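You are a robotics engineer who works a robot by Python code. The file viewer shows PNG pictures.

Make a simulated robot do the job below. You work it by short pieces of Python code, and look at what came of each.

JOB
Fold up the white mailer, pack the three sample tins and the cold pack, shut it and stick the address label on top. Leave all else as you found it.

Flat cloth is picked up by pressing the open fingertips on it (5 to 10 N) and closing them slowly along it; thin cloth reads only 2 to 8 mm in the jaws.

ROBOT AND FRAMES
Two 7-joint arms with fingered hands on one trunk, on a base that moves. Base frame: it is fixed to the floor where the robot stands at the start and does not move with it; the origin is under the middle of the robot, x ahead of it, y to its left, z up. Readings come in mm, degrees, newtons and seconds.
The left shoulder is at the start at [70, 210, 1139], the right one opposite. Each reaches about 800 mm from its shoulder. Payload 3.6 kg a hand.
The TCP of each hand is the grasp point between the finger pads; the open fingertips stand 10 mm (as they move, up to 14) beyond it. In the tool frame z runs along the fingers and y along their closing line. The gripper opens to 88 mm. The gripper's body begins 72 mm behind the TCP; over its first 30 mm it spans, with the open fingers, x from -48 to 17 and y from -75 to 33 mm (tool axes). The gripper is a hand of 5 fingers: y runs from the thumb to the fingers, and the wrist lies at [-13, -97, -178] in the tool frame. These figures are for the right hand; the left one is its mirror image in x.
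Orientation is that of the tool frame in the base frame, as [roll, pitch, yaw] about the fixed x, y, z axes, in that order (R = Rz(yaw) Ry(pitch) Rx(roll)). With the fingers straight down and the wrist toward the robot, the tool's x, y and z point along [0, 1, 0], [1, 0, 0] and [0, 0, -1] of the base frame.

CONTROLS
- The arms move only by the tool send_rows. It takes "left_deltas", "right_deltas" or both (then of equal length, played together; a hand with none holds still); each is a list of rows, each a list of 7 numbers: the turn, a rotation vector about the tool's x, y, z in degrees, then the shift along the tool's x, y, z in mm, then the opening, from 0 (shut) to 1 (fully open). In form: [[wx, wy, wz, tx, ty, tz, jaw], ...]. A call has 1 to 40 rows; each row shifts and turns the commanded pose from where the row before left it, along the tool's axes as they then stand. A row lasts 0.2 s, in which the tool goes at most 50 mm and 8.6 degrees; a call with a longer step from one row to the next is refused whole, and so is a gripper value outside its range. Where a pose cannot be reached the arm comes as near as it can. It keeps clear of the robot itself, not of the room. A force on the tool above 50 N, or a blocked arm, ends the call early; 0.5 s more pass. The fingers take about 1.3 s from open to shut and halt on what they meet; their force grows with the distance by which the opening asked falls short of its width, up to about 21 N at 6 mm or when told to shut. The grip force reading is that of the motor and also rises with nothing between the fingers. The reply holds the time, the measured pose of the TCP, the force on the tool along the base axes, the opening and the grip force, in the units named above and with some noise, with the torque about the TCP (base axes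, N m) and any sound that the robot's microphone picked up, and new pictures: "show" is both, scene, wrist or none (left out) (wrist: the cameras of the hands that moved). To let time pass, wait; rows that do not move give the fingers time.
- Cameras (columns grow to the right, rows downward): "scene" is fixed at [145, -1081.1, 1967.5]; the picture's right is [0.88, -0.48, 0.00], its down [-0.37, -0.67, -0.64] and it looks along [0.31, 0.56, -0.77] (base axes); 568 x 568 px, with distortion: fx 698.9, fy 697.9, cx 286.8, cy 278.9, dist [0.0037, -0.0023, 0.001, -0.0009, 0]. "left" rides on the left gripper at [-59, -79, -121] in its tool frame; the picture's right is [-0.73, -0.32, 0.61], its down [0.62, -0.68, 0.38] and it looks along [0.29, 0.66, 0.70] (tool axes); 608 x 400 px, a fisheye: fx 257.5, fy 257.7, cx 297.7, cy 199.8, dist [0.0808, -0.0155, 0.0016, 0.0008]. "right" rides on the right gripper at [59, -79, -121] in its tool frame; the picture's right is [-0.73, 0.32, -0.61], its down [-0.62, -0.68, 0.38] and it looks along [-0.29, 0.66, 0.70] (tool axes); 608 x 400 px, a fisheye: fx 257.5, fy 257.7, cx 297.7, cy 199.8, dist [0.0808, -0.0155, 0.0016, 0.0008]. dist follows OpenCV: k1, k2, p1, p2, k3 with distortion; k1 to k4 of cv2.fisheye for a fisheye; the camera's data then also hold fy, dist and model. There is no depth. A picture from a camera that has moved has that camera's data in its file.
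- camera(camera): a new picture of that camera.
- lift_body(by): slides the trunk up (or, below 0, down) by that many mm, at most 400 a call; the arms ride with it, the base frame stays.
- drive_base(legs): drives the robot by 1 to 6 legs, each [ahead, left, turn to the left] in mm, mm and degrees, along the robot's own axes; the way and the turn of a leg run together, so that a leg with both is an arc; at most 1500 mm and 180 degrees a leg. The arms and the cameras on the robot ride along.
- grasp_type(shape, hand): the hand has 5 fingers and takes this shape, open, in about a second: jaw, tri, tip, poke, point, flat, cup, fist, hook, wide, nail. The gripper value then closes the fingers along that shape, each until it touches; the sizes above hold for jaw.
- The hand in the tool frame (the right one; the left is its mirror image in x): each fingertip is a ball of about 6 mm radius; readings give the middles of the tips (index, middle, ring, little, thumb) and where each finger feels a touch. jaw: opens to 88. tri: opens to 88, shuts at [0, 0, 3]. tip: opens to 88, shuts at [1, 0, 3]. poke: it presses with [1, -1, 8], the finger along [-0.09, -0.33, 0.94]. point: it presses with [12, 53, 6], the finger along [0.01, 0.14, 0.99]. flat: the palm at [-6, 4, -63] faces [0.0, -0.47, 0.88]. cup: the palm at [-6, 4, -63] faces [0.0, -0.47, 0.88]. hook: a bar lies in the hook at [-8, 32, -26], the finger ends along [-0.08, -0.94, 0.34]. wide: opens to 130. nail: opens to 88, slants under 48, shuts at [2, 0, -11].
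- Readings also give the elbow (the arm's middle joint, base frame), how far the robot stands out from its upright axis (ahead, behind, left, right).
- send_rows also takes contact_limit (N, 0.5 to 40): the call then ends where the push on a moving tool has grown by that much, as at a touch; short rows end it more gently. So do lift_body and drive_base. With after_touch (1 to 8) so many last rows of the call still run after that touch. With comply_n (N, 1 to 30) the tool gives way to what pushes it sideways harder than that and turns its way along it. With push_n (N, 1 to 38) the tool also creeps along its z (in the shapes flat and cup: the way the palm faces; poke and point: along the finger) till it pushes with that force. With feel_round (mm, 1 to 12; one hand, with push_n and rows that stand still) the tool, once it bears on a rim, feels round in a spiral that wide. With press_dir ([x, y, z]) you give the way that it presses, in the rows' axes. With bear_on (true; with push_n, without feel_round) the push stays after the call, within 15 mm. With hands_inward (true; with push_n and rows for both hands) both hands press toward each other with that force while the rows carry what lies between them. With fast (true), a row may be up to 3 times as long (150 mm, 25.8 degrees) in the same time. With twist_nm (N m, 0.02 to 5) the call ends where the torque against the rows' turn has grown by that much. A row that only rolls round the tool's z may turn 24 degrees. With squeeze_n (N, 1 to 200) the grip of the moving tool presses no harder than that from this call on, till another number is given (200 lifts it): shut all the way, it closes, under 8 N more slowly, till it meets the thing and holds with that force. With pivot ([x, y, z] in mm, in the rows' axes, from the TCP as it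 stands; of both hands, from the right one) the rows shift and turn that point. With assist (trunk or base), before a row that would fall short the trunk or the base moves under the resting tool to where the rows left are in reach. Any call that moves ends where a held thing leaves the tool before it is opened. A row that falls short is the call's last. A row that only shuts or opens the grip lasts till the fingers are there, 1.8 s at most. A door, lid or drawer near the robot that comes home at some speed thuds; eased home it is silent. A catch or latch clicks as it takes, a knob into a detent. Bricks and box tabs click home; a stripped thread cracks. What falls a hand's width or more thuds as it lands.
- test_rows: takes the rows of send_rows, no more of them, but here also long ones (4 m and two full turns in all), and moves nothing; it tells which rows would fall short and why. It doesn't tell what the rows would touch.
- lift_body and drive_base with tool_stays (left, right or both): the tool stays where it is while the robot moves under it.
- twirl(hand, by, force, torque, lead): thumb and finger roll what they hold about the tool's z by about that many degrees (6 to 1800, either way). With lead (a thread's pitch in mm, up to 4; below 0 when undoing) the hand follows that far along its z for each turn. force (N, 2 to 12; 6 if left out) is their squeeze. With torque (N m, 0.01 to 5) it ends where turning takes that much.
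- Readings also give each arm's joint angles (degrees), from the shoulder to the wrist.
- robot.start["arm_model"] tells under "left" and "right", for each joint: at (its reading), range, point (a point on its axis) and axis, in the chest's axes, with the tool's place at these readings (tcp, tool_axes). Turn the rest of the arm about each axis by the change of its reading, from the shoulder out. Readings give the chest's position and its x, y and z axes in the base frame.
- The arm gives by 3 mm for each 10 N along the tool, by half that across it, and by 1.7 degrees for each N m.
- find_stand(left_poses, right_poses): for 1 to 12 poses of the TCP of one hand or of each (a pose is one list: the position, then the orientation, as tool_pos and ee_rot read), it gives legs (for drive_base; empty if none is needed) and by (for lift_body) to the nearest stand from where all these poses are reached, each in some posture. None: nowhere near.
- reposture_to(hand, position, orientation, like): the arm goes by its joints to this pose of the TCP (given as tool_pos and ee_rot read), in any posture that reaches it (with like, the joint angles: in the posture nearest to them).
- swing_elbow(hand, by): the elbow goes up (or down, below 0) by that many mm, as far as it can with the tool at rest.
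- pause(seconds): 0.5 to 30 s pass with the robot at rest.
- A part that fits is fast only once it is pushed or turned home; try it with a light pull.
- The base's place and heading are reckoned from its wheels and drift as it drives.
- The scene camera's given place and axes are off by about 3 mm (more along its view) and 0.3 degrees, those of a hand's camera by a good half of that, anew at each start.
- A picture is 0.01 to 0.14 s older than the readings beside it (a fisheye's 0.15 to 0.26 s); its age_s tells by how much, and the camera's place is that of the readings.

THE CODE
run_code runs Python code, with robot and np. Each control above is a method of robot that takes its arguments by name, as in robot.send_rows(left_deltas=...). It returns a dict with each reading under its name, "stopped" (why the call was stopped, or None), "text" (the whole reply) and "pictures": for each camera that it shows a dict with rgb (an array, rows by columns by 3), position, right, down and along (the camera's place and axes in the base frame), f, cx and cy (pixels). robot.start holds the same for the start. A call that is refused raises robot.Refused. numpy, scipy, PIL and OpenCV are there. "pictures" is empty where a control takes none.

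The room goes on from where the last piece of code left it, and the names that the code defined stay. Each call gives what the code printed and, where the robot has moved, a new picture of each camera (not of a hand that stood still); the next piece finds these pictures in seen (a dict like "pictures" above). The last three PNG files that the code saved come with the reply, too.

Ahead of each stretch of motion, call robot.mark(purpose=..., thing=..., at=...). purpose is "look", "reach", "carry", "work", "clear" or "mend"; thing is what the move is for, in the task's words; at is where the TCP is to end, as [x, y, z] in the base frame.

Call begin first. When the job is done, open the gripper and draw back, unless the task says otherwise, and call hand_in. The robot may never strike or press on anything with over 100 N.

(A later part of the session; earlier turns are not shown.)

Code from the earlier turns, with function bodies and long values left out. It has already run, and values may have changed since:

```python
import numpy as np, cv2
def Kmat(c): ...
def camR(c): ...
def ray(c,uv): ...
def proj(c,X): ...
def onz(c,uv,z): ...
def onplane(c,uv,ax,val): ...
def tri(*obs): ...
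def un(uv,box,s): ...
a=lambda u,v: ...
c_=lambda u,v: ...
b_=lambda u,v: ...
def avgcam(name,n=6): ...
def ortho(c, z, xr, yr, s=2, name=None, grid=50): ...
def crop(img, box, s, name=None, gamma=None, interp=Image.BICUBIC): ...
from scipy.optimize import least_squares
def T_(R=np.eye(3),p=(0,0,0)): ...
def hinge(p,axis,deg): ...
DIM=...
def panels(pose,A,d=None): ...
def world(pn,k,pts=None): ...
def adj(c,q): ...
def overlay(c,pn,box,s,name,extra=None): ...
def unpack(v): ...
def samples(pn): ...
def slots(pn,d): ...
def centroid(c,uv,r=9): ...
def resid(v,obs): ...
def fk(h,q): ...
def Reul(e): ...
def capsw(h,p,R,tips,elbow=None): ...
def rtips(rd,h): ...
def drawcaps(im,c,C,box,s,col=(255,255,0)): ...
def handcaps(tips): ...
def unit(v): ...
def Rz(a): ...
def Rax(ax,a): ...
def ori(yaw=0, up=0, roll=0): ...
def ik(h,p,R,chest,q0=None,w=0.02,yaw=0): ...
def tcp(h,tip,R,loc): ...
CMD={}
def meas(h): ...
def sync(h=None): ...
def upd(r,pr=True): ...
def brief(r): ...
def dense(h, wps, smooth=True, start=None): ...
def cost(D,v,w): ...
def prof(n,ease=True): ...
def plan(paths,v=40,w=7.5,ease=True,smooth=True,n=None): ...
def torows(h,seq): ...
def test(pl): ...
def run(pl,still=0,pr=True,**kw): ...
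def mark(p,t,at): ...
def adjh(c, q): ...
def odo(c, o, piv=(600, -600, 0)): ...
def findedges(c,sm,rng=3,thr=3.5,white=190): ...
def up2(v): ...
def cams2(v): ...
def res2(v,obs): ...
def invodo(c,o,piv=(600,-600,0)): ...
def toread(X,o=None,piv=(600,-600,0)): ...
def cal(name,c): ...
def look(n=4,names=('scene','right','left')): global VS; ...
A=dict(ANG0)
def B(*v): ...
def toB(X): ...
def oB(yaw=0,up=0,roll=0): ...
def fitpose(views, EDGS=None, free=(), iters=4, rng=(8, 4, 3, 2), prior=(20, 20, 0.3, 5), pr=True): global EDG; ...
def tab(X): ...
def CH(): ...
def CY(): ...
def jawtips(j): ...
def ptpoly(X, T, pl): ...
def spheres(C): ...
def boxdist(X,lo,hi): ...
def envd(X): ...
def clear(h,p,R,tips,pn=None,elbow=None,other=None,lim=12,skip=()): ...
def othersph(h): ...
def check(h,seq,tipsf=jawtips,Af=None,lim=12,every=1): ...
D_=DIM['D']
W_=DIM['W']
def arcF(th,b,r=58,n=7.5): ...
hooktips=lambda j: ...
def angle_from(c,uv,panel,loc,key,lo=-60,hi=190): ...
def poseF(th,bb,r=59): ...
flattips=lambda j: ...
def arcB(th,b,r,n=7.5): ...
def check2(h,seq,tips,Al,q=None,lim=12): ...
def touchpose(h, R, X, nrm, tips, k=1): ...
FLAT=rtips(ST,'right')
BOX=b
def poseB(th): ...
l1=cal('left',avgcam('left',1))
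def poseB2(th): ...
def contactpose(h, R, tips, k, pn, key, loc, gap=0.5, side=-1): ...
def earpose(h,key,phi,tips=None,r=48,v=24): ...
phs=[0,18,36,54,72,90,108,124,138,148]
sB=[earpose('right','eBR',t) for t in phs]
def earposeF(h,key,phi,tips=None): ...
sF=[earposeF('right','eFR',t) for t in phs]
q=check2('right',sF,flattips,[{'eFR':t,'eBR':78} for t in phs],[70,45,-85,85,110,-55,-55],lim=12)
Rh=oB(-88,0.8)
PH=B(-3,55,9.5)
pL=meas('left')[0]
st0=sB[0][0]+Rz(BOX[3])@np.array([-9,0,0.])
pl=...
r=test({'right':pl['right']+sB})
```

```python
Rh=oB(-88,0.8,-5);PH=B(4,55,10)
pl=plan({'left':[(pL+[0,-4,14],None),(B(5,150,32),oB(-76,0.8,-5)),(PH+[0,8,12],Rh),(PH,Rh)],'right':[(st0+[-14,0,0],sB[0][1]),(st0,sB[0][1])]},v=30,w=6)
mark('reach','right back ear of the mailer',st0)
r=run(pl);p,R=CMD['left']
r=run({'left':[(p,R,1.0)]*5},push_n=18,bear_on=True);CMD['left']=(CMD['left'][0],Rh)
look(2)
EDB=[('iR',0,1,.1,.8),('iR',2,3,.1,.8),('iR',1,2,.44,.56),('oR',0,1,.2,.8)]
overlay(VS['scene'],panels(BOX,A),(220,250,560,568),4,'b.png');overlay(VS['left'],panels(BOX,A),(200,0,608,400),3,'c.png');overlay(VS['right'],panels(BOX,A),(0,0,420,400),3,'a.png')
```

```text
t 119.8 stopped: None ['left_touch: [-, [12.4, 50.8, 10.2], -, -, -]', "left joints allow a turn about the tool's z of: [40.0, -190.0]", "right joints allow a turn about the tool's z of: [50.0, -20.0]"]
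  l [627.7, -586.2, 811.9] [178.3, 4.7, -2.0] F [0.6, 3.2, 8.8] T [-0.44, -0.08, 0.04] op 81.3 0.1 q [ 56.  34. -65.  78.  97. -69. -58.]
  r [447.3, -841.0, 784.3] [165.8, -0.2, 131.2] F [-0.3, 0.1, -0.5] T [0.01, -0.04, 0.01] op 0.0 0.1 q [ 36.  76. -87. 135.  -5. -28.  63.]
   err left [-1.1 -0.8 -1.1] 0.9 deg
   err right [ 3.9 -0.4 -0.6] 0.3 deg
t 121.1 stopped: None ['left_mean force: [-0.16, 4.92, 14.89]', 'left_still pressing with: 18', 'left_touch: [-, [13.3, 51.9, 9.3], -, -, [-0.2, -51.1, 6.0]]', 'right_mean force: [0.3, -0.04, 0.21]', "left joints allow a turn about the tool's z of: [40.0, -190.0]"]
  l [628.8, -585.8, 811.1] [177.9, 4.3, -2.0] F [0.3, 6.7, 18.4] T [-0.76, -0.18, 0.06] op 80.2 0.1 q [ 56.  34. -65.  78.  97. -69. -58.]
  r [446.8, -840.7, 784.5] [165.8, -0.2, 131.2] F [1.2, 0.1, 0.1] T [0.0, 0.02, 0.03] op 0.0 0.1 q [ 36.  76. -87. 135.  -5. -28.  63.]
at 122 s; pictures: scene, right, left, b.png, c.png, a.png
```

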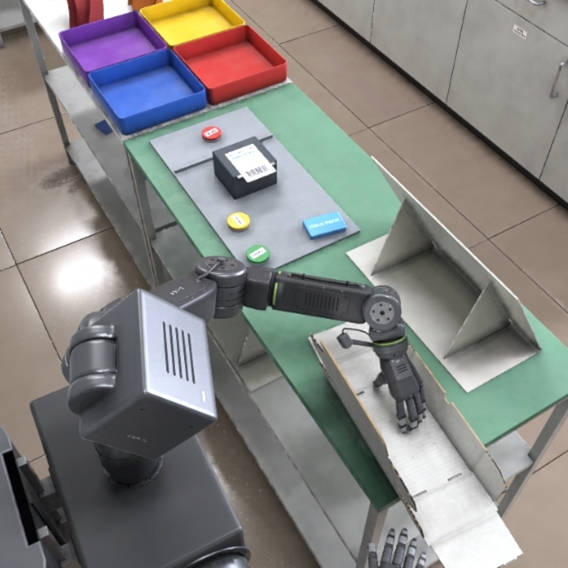

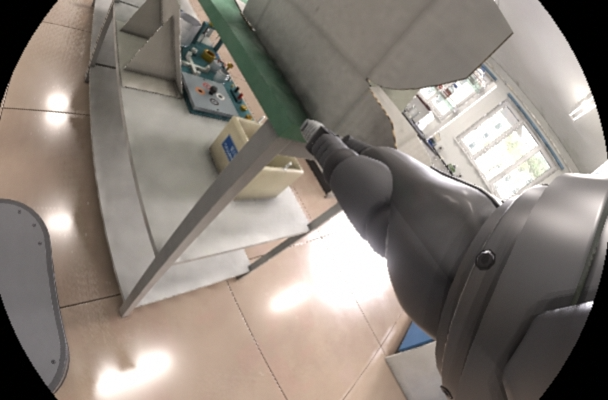

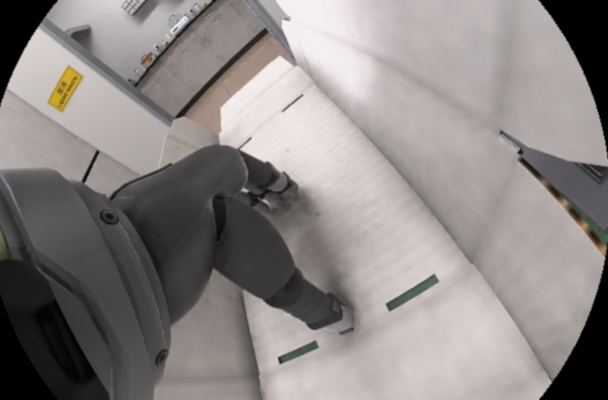

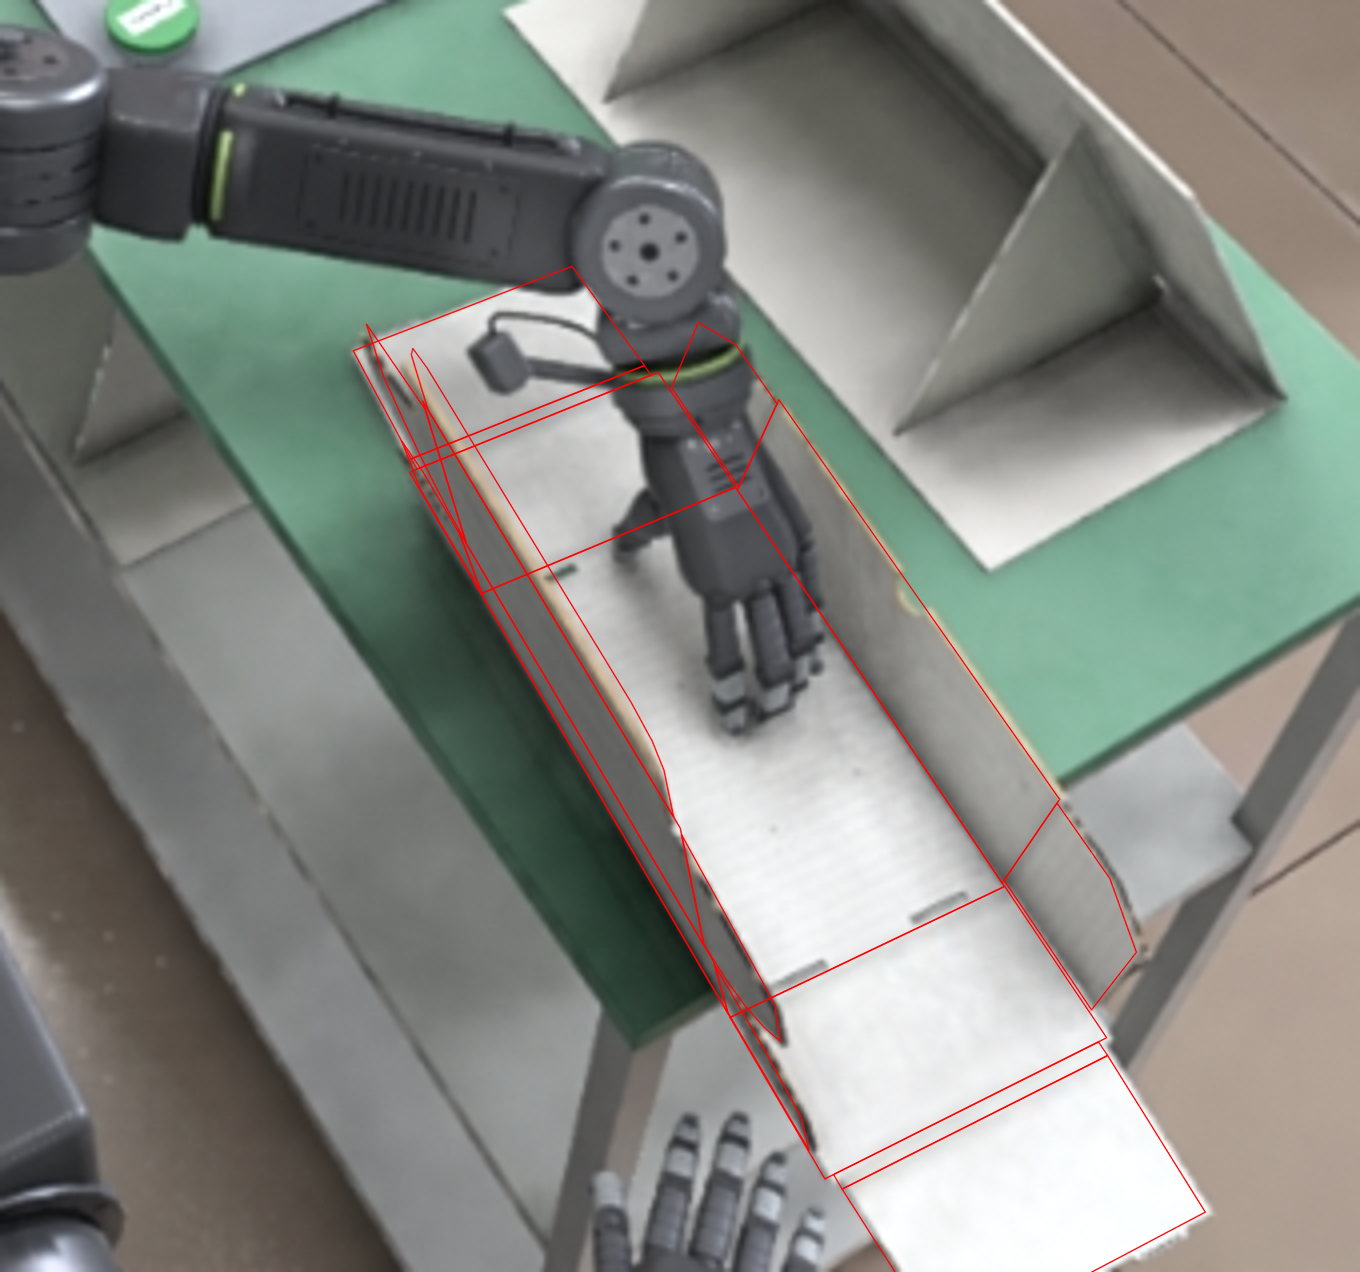

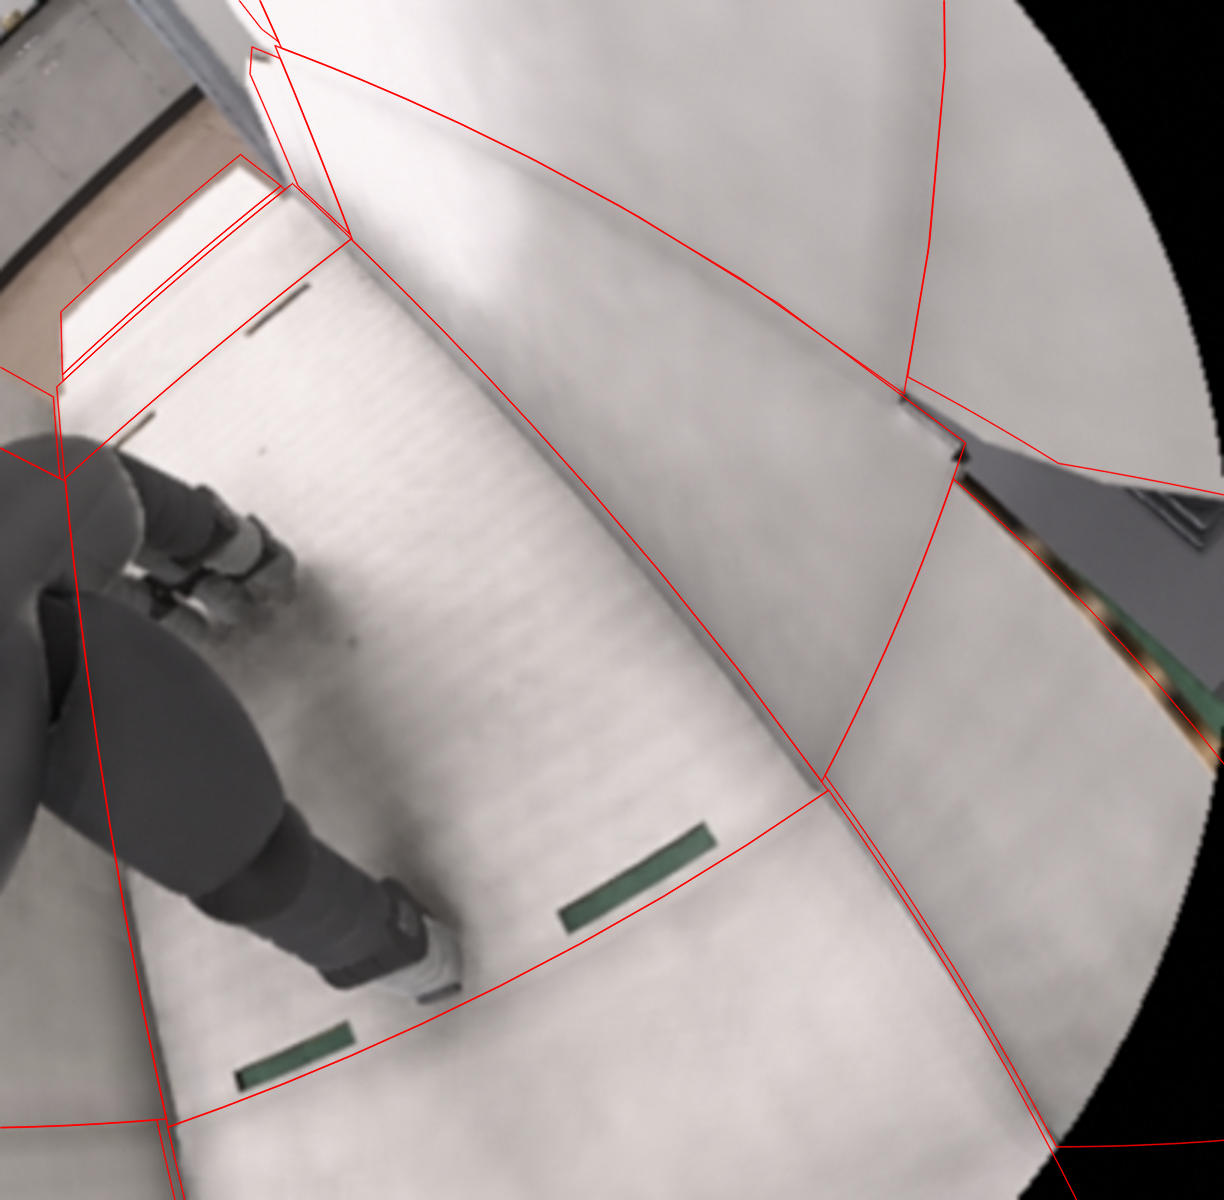

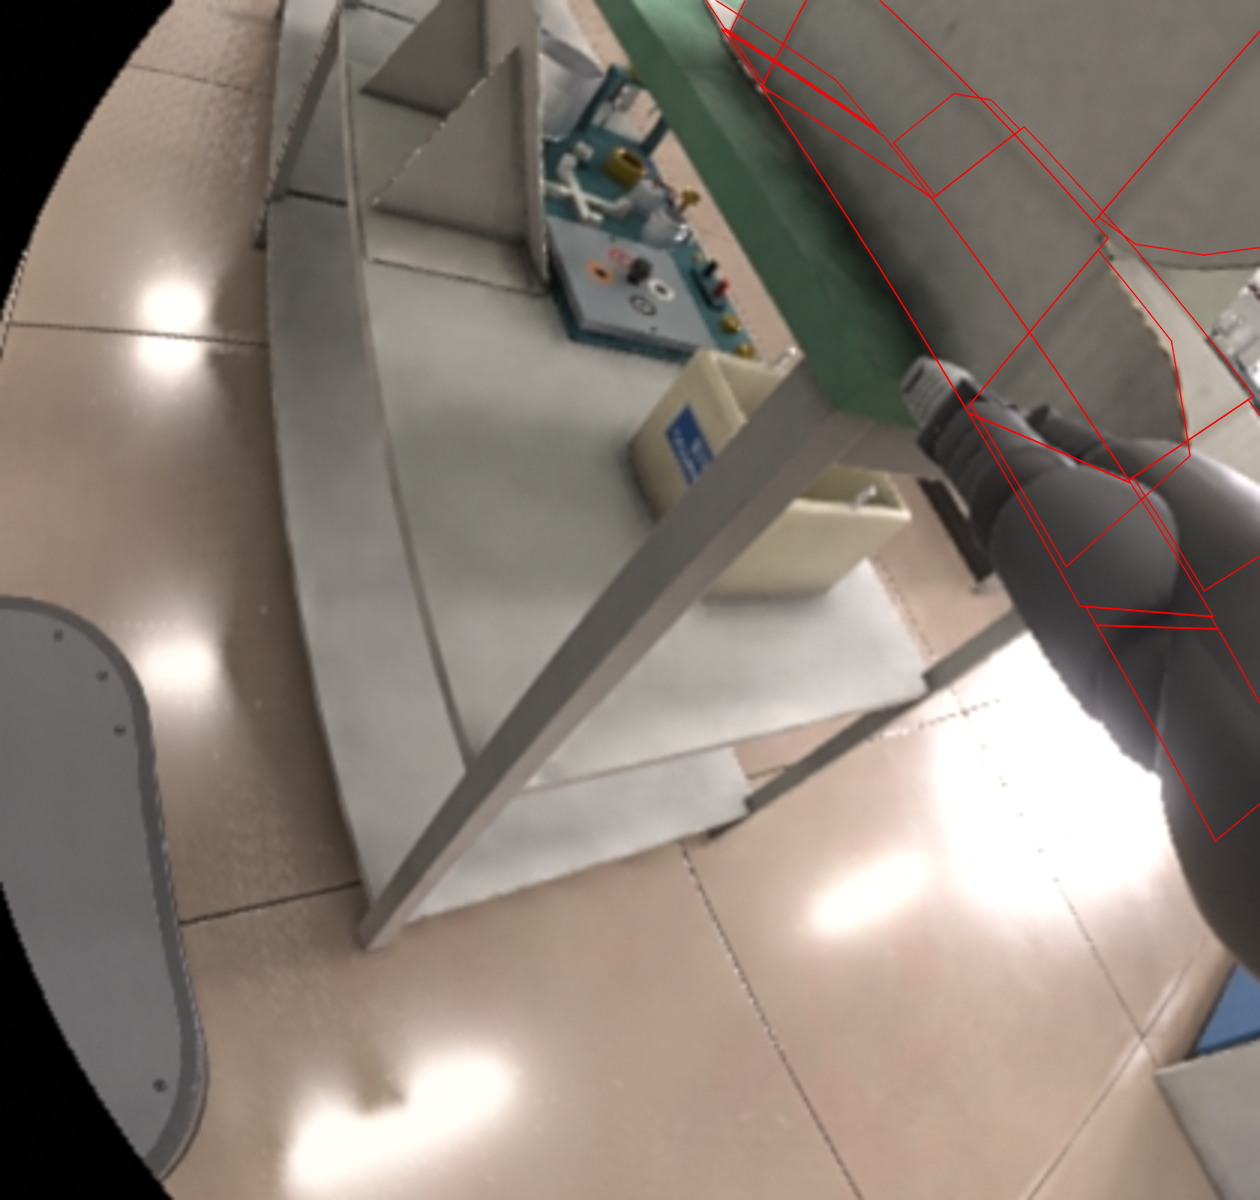

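```python
sync('right')
mark('work','right back ear of the mailer',sB[-1][0])
pl=plan({'right':sB},v=20,w=7);r=run(pl,still=2);print(r['right_fingertips'])
look(1)
overlay(VS['scene'],panels(BOX,dict(A,eBR=135)),(340,400,540,568),6,'b.png');overlay(VS['left'],panels(BOX,dict(A,eBR=135)),(200,0,400,200),5,'c.png');overlay(VS['right'],panels(BOX,dict(A,eBR=135)),(100,0,520,300),3,'a.png')
```

```text
t 125.0 stopped: None ['left_mean force: [-0.14, 4.25, 16.92]', 'left_still pressing with: 18', 'left_touch: [-, [13.1, 52.7, 9.8], -, -, [4.3, -51.4, 5.9]]', 'right_mean force: [0.5, -0.61, 0.21]', 'right_touch: [[13.5, 88.2, -21.3], -, -, -, -]', "right joints allow a turn about the tool's z of: [230.0, -350.0]"]
  l [628.8, -586.3, 811.2] [178.4, 4.4, -2.0] F [0.4, 3.7, 18.7] T [-0.43, -0.19, 0.05] op 76.9 0.1 q [ 56.  34. -65.  79.  97. -69. -57.]
  r [579.4, -793.3, 797.3] [165.9, -0.1, -173.8] F [0.6, -0.3, -0.5] T [0.06, 0.01, 0.0] op 80.4 0.1 q [  95.   37. -137.   87.   -3.   39.   66.]
   err right [-2.3  1.3 -1. ] 0.1 deg
[[10.2, 81.6, -23.0], [-8.9, 88.5, -15.5], [-26.9, 80.1, -16.5], [-45.6, 62.7, -29.9], [33.8, 48.2, -39.4]]
at 125 s; pictures: scene, right, b.png, c.png, a.png
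```

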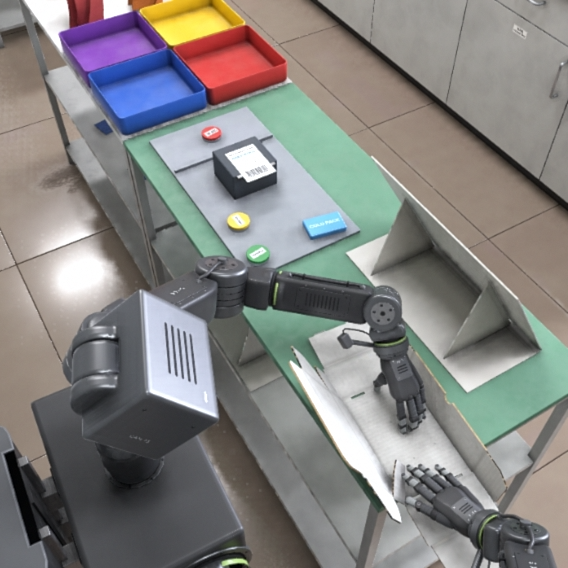

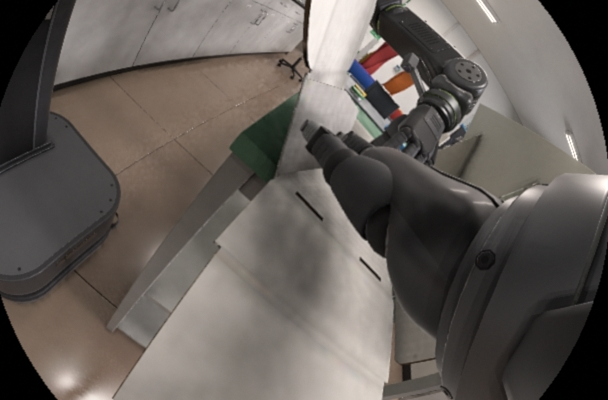

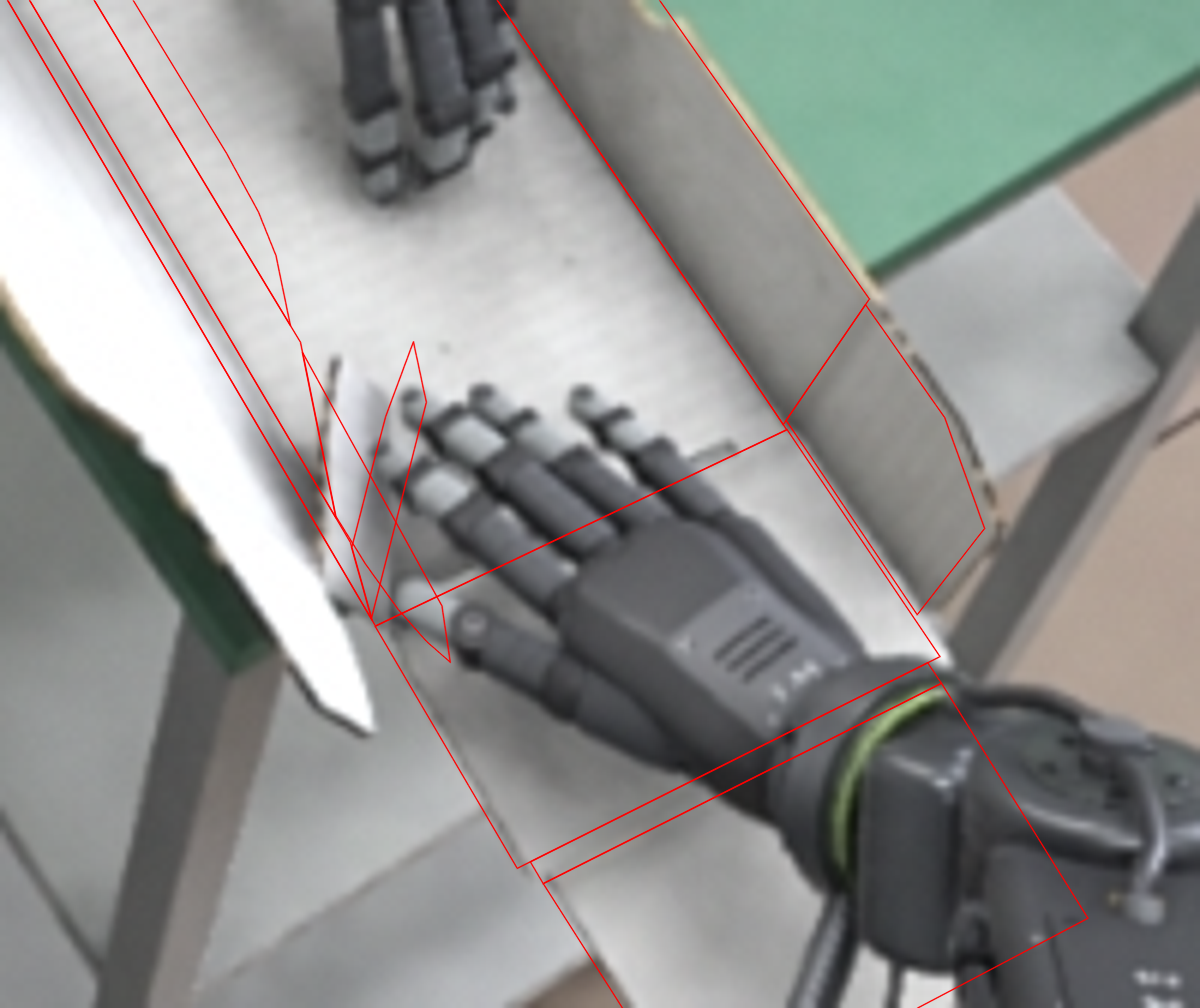

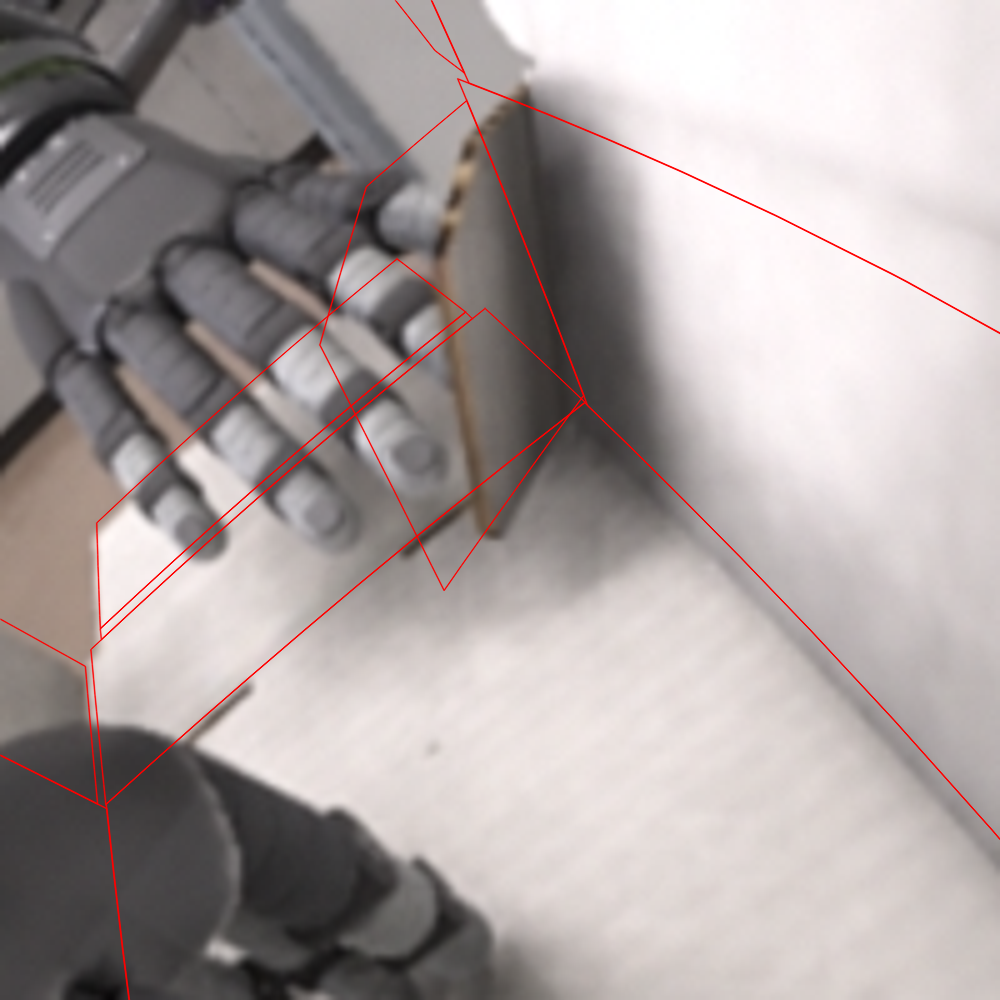

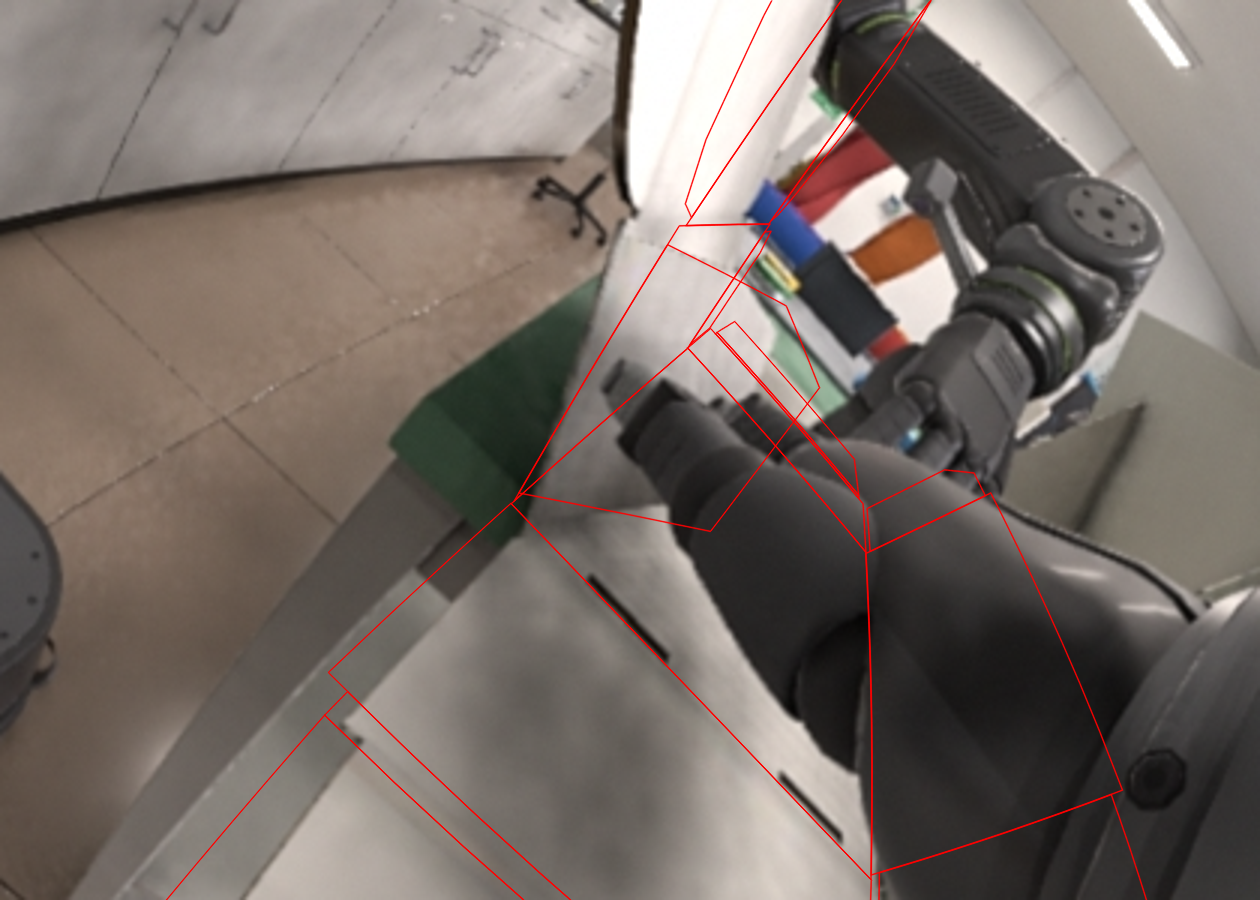

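```python
def fitpts(obs,free,posefree=False):
    # obs: (cam, uv, panel, local xy)
    def mk(v):
        b=BOX.copy()
        if posefree: b[[0,1,3]]+=v[-3:]
        return b,dict(A,**dict(zip(free,v)))
    def f(v):
        pn=panels(*mk(v));return np.r_[np.concatenate([proj(c,world(pn,k,[loc]))[0]-uv for c,uv,k,loc in obs]),(v[:len(free)]-v0[:len(free)])*0.005]
    v0=np.r_[[A[k] for k in free],[0,0,0] if posefree else []].astype(float);s=least_squares(f,v0);b,a2=mk(s.x)
    print(b,{k:round(a2[k],1) for k in free},'res',np.round(s.fun[:2*len(obs)],1));return b,a2
Le=112+DIM['Le'];c=VS['left'];u=lambda x,y:np.array(un((x,y),(200,0),5))
A['eBR']=135
fitpts([(c,u(446,262),'eBR',(-D_-53.6,-Le)),(c,u(494,537),'eBR',(-D_-3,-Le+1)),(c,u(528,78),'B',(-D_-72.5,-113))],('B','eBR'));
```

```text
[ 621.1 -640.1  803.    -3.8] {'B': np.float64(64.9), 'eBR': np.float64(146.6)} res [-1.1 -0.2  1.2  1.4  0.4 -4.9]
at 125 s; pictures: none, as the robot has not moved
```

```python
def tp_(h,X,R,tips=None,k=1): return tcp(h,X,R,(FLAT if tips is None else tips)[k])
A['eBR']=84
st0=sF[0][0]+Rz(BOX[3])@np.array([10,0,0.]);Rs=sF[0][1]
wps=[(tp_('right',B(-24,-105,35),oB(95,12)),oB(95,12)),(tp_('right',B(-5,-160,42),oB(90,8)),oB(90,8)),(tp_('right',B(55,-205,42),Rs),Rs),(st0+Rz(BOX[3])@np.array([2,-25,8.]),Rs),(st0,Rs)]
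pl=plan({'right':wps},v=35,w=7)
check2('right',pl['right'],flattips,None,lim=12)
pl2=list(pl['right'])+sF;r=test({'right':pl2})
```

```text
0  [ -28. -168.   -3.] q [  92.   41. -131.   87.  -13.   39.   73.] e0 m16 ['eBR-f1 -8']
1  [ -25. -191.    1.] q [  90.   46. -126.   89.  -22.   39.   81.] e0 m21 ['eBR-f1 -7']
2  [ -20. -222.    8.] q [  89.   51. -122.   89.  -30.   41.   87.] e0 m25 ['eBR-t1 11']
3  [ -11. -251.   14.] q [  88.   55. -118.   88.  -36.   44.   92.] e0 m29 []
4  [   9. -276.   17.] q [  86.   55. -114.   82.  -39.   50.   92.] e0 m31 []
5  [  36. -291.   19.] q [  84.   52. -110.   73.  -40.   55.   92.] e0 m26 []
6  [  67. -289.   17.] q [  81.   45. -107.   62.  -39.   59.   90.] e0 m22 []
7  [  97. -281.   10.] q [  79.   37. -104.   48.  -37.   64.   86.] e0 m17 []
8  [ 102. -262.    1.] q [  77.   34. -104.   46.  -38.   63.   87.] e0 m18 []
9  [ 101. -251.   -2.] q [  77.   34. -103.   47.  -39.   62.   88.] e0 m19 ['eFR-f0 9']
test 20 rows: every row is in reach
right fingertips at the last pose, as now bent (base frame): [[637.0, -712.0, 853.0], [655.0, -718.0, 845.0], [666.0, -735.0, 851.0], [677.0, -753.0, 869.0], [605.0, -717.0, 885.0]]
at 127 s; pictures: scene
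```

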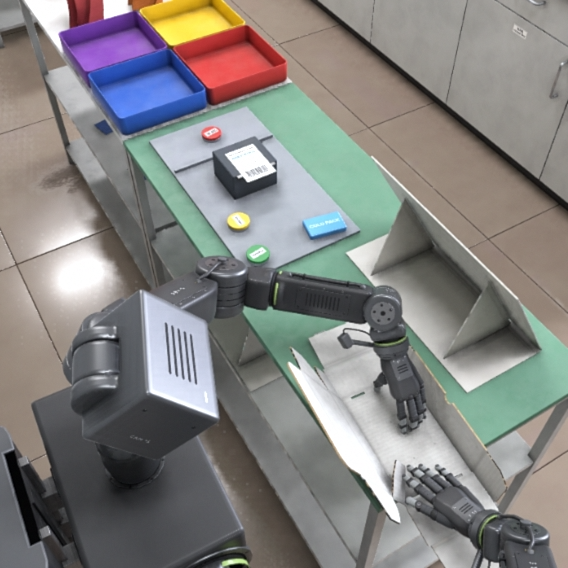

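```python
mark('reach','right front ear of the mailer',st0)
r=run(pl);look(2)
overlay(VS['scene'],panels(BOX,A),(340,400,540,568),6,'b.png');overlay(VS['left'],panels(BOX,A),(170,0,400,230),5,'c.png');overlay(VS['right'],panels(BOX,A),(60,0,480,400),3,'a.png')
```

```text
t 129.8 stopped: None ['left_still pressing with: 18', 'left_touch: [-, [12.8, 52.3, 9.0], -, -, [4.4, -51.9, 6.0]]', "right joints allow a turn about the tool's z of: [50.0, -20.0]"]
  l [629.2, -586.9, 811.7] [178.1, 4.3, -2.1] F [0.4, 1.1, 17.4] T [-0.43, -0.16, -0.06] op 77.6 0.1 q [ 56.  34. -65.  79.  97. -69. -58.]
  r [700.8, -897.3, 801.2] [176.1, -0.1, 174.2] F [0.2, 0.1, -1.0] T [0.01, 0.01, 0.02] op 0.0 0.1 q [  85.   33. -122.   50.  -21.   57.   82.]
   err right [-4.1 -0.1  0.5] 0.1 deg
at 130 s; pictures: scene, right, b.png, c.png, a.png
```

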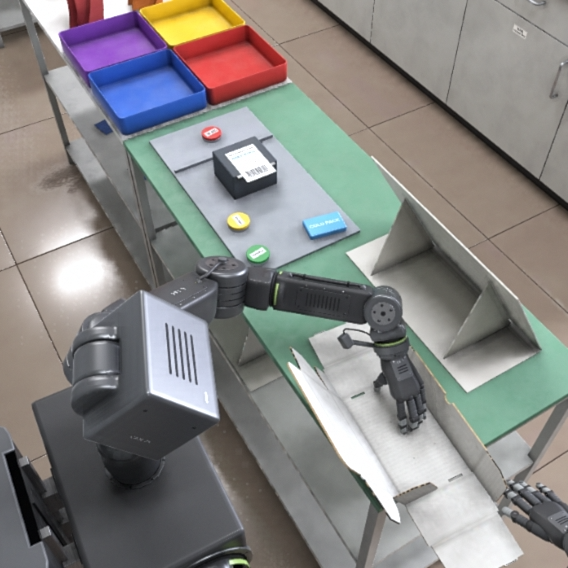

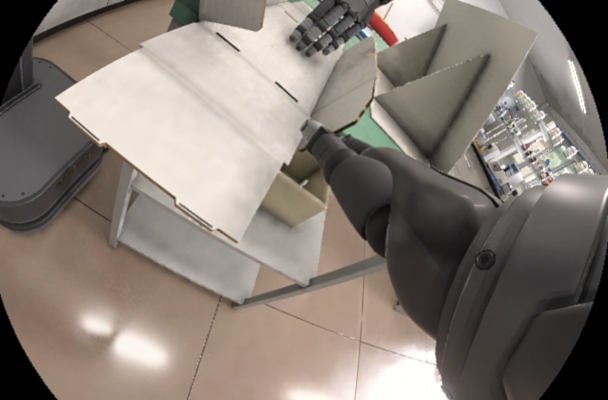

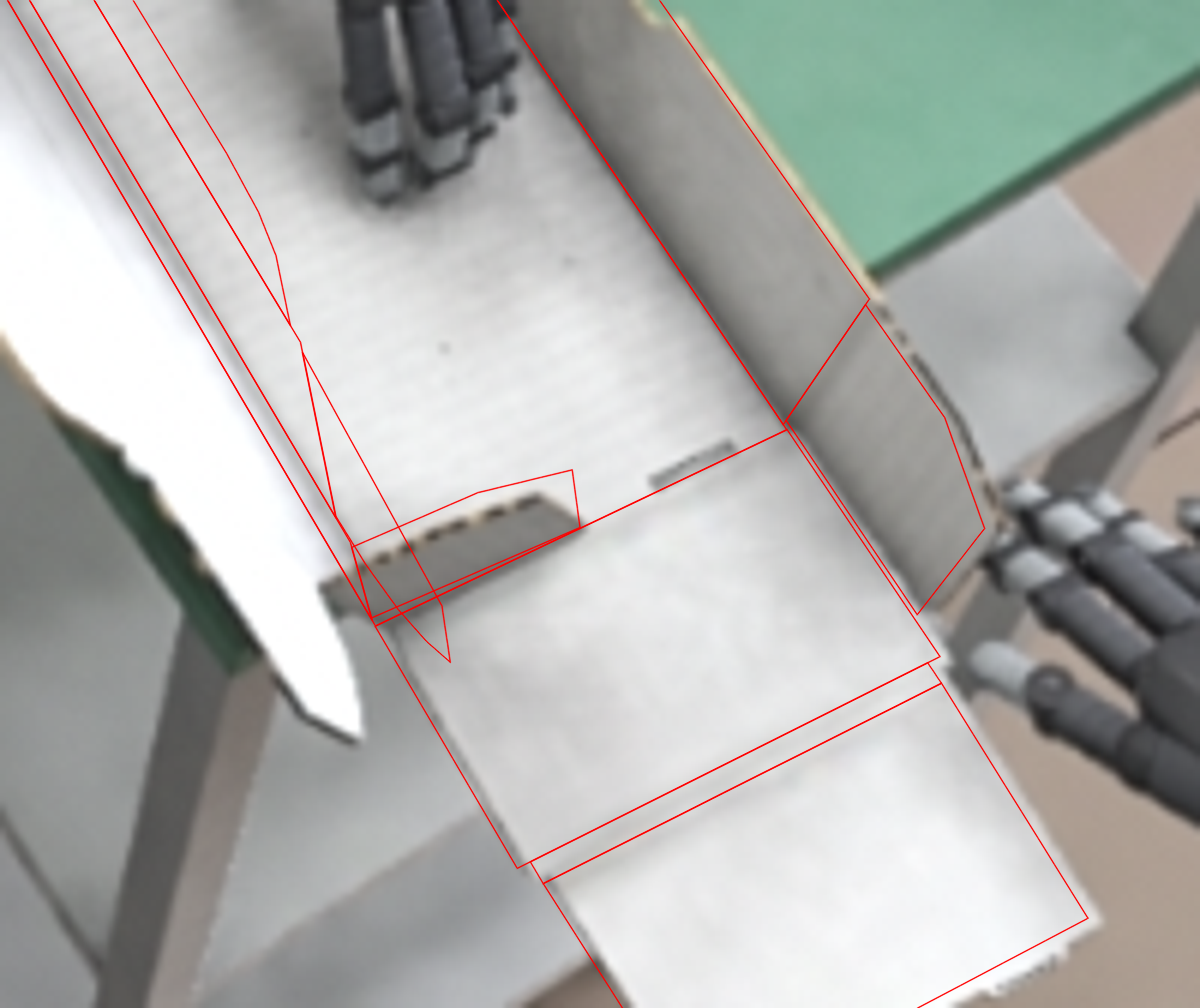

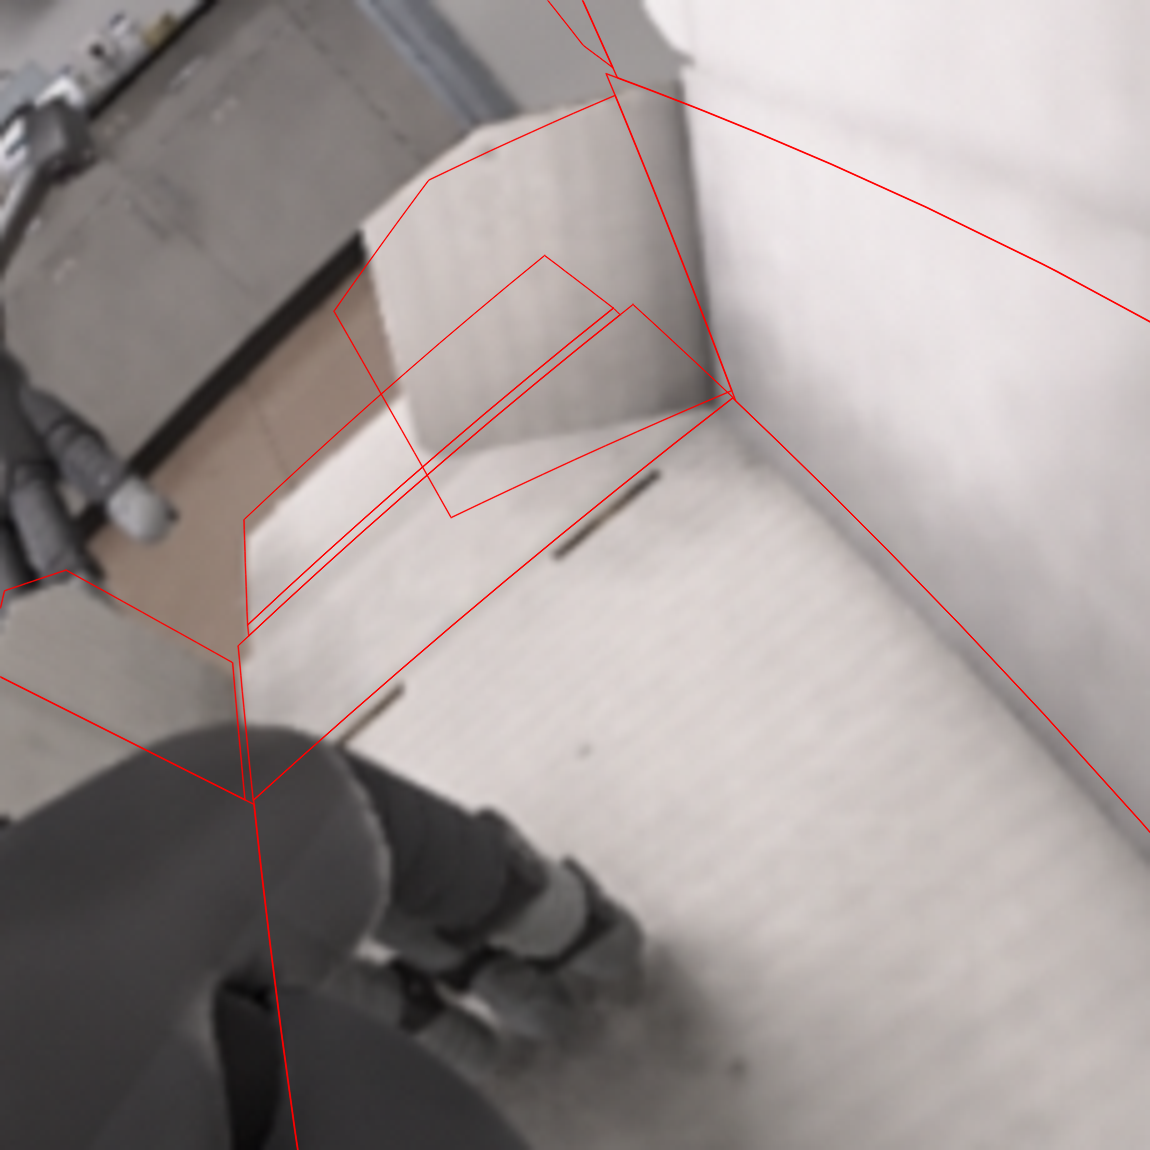

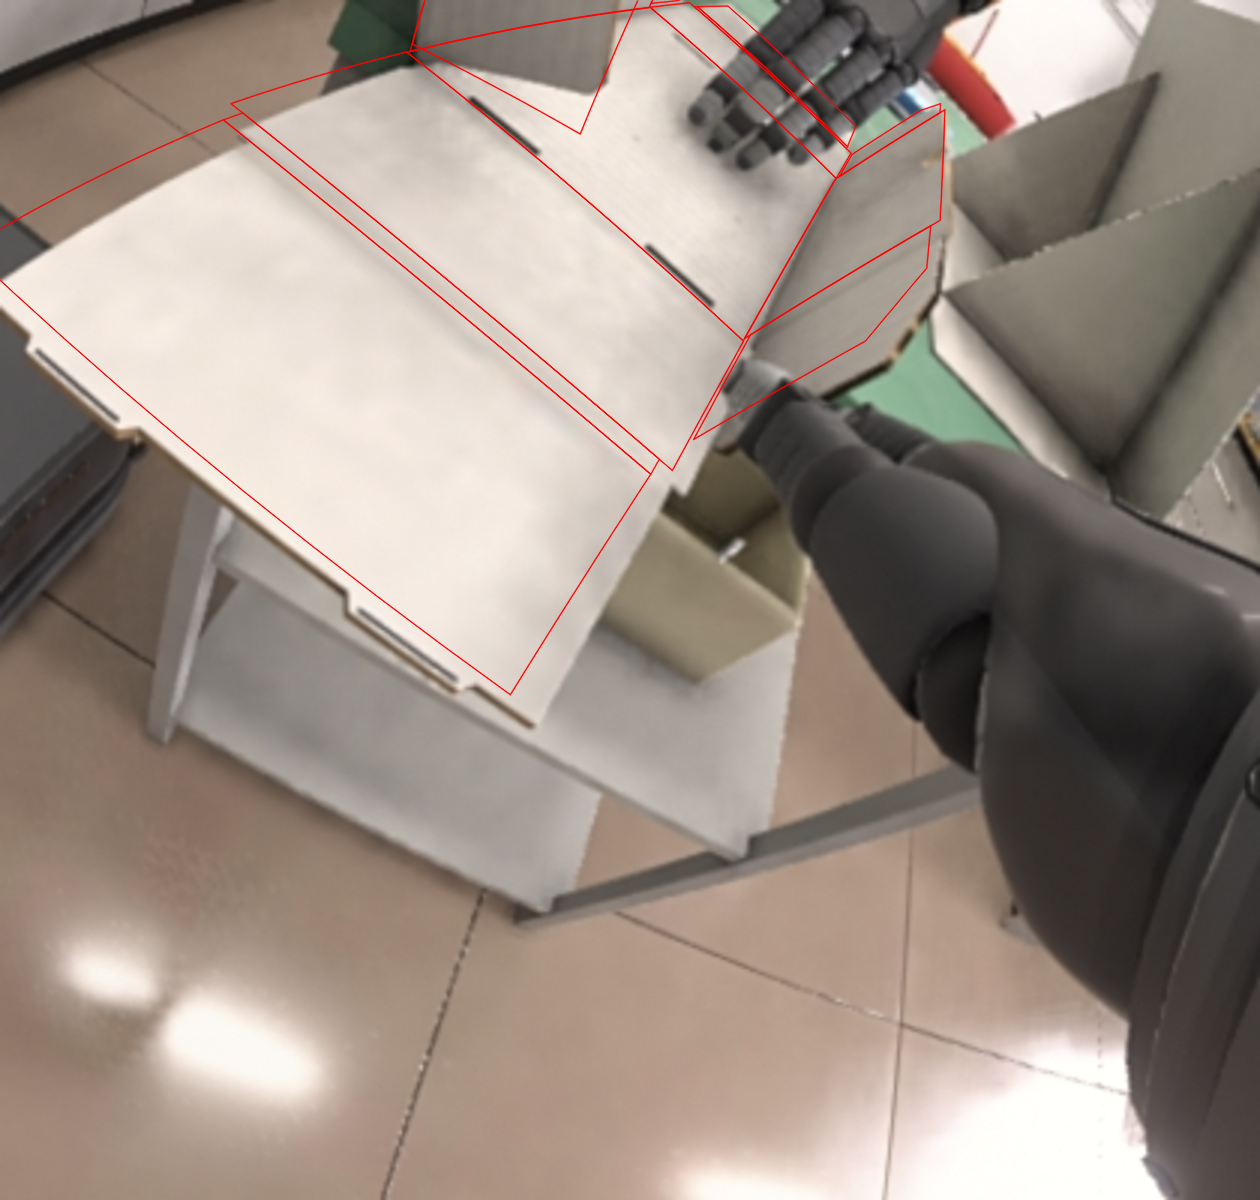

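```python
c=VS['left'];u=lambda x,y:np.array(un((x,y),(170,0),5));s=VS['scene'];us=lambda x,y:np.array(un((x,y),(340,400),6));cr=VS['right'];ur=lambda x,y:np.array(un((x,y),(60,0),3))
y3=W_+DIM['So']+DIM['Sp']+DIM['Si']
A['B']=64
b,a2=fitpts([(c,u(361,228),'eBR',(-D_-53.6,-Le)),(c,u(478,128),'eBR',(-D_-68,-112-37.3)),(c,u(686,64),'B',(-D_-72.5,-113)),(c,u(607,515),'base',(-36,-108.9)),
 (s,us(692,465),'base',(36,-108.9)),(s,us(1101,920),'iR',(63.1,-y3)),(s,us(531,871),'oR',(-70,-W_-75)),(s,us(1003,535),'eFR',(D_+53.6,-Le)),(s,us(358,742),'dR',(-D_-72.5-104,-167.8)),
 (c,np.array(un((638,877),(200,0),3)),'base',(-36,108.9)),(c,np.array(un((296,1056),(200,0),3)),'base',(36,108.9))],('B','eBR','F','lid','oR'),True)
BOX=b;A.update(a2)
print('right cam says',toB(onz(cr,ur(503,125),803)),toB(onz(cr,ur(680,275),803)))
def earposeF(h,key,phi,tips=None):
    tips=FLAT if tips is None else tips;g=1 if key[-1]=='L' else -1
    R=oB(-g*np.interp(phi,[0,90,150],[88,80,64]),np.interp(phi,[0,90,150],[4,-16,-26]))
    pn=panels(BOX,dict(A,**{key:phi}));rr=np.interp(phi,[0,90,150],[52,46,54]);v=np.interp(phi,[0,90,150],[26,22,17])
    return (contactpose(h,R,tips,1,pn,key,(D_+v,g*(112+rr))),R,1.0)
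phs=[0,18,36,54,72,90,108,124,136,145]
sF=[earposeF('right','eFR',t) for t in phs];sync('right')
q=check2('right',sF,flattips,[{'eFR':t} for t in phs],lim=12)
print([tuple(np.round(toB(p+R@FLAT[1])).astype(int).tolist()) for p,R,j in sF])
```

```text
[ 623.  -641.9  803.    -2.4] {'B': np.float64(61.6), 'eBR': np.float64(93.4), 'F': np.float64(82.2), 'lid': np.float64(4.4), 'oR': np.float64(-4.7)} res [-0.9  0.1  1.7 -2.1 -2.5 -1.3 -2.9 -0.1  0.4 -1.2 -0.2 -0.1  1.4  0.8 -1.1 -2.3 -4.6 -6.8 -0.6 -2.6 -0.2 -0.2]
right cam says [ -35.4 -108.9   -0. ] [  37. -109.   -0.]
0 {'eFR': 0} [  89. -251.   -1.] q [  83.   33. -117.   48.  -26.   60.   83.] e0 m21 ['eFR-t0 1']
1 {'eFR': 18} [  67. -256.    7.] q [  86.   39. -117.   63.  -36.   53.   93.] e0 m28 ['eFR-t0 0']
2 {'eFR': 36} [  44. -253.   15.] q [  89.   44. -117.   74.  -46.   49.  105.] e0 m30 ['eFR-t0 1']
3 {'eFR': 54} [  24. -242.   23.] q [  92.   45. -117.   83.  -57.   46.  119.] e0 m30 ['eFR-t0 1']
4 {'eFR': 72} [  10. -225.   30.] q [  94.   45. -117.   89.  -67.   47.  132.] e0 m30 ['eFR-t0 1']
5 {'eFR': 90} [   3. -207.   36.] q [  95.   42. -116.   92.  -74.   49.  143.] e0 m29 ['eFR-t1 0']
6 {'eFR': 108} [  -7. -189.   40.] q [  95.   40. -116.   95.  -80.   50.  156.] e0 m16 ['eFR-t1 1', 'eBR-t4 8']
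7 {'eFR': 124} [ -11. -171.   42.] q [  95.   37. -115.   96.  -84.   53.  166.] e0 m6 ['eFR-t1 0', 'eBR-t4 -0']
8 {'eFR': 136} [ -12. -160.   44.] q [  98.   33. -120.   95.  -82.   51.  172.] e0 m0 ['eFR-t2 0', 'eBR-t4 8']
9 {'eFR': 145} [ -13. -151.   45.] q [ 109.   23. -135.   94.  -69.   41.  172.] e0 m0 ['eFR-t2 0']
[(101, -164, 22), (81, -168, 24), (61, -164, 26), (43, -153, 27), (32, -136, 28), (27, -120, 28), (25, -105, 27), (27, -90, 25), (29, -82, 24), (32, -75, 23)]
at 130 s; pictures: none, as the robot has not moved
```

```python
A['oR']=-3
pl=plan({'right':sF},v=20,w=7);r=test(pl)
if 'every row is in reach' in r['text']:
    mark('work','right front ear of the mailer',sF[-1][0])
    r=run(pl,still=2);print(r['right_fingertips'])
    look(1)
    overlay(VS['scene'],panels(BOX,dict(A,eFR=140)),(340,400,540,568),6,'b.png');overlay(VS['right'],panels(BOX,dict(A,eFR=140)),(100,0,520,400),3,'a.png')
```

```text
test 11 rows: every row is in reach
right fingertips at the last pose, as now bent (base frame): [[635.0, -714.0, 832.0], [654.0, -718.0, 824.0], [666.0, -734.0, 829.0], [679.0, -751.0, 848.0], [604.0, -723.0, 863.0]]
t 135.4 stopped: None ['left_mean force: [0.39, 1.85, 18.46]', 'left_still pressing with: 18', 'left_touch: [-, [12.6, 53.3, 9.1], -, -, [4.7, -51.9, 6.2]]', 'right_mean force: [-0.39, -0.59, 0.05]', 'right_touch: [-, [-12.0, 97.4, -17.0], -, -, -]', "right joints allow a turn about the tool's z of: [0.0, -60.0]"]
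  l [629.2, -586.7, 811.8] [178.0, 4.3, -2.1] F [1.1, 1.2, 18.4] T [-0.5, -0.11, 0.01] op 76.9 0.1 q [ 56.  34. -65.  78.  97. -69. -58.]
  r [606.0, -791.4, 847.8] [-154.9, 0.0, 152.9] F [-0.6, -0.1, 0.5] T [0.06, 0.0, 0.07] op 80.2 0.1 q [ 110.   22. -138.   94.  -67.   39.  171.]
   err right [ 2.   1.2 -0.5] 0.1 deg
[[10.8, 81.2, -21.5], [-7.5, 90.4, -16.7], [-27.3, 78.8, -16.5], [-45.6, 62.7, -29.9], [33.8, 48.2, -39.4]]
at 136 s; pictures: scene, right, b.png, a.png
```

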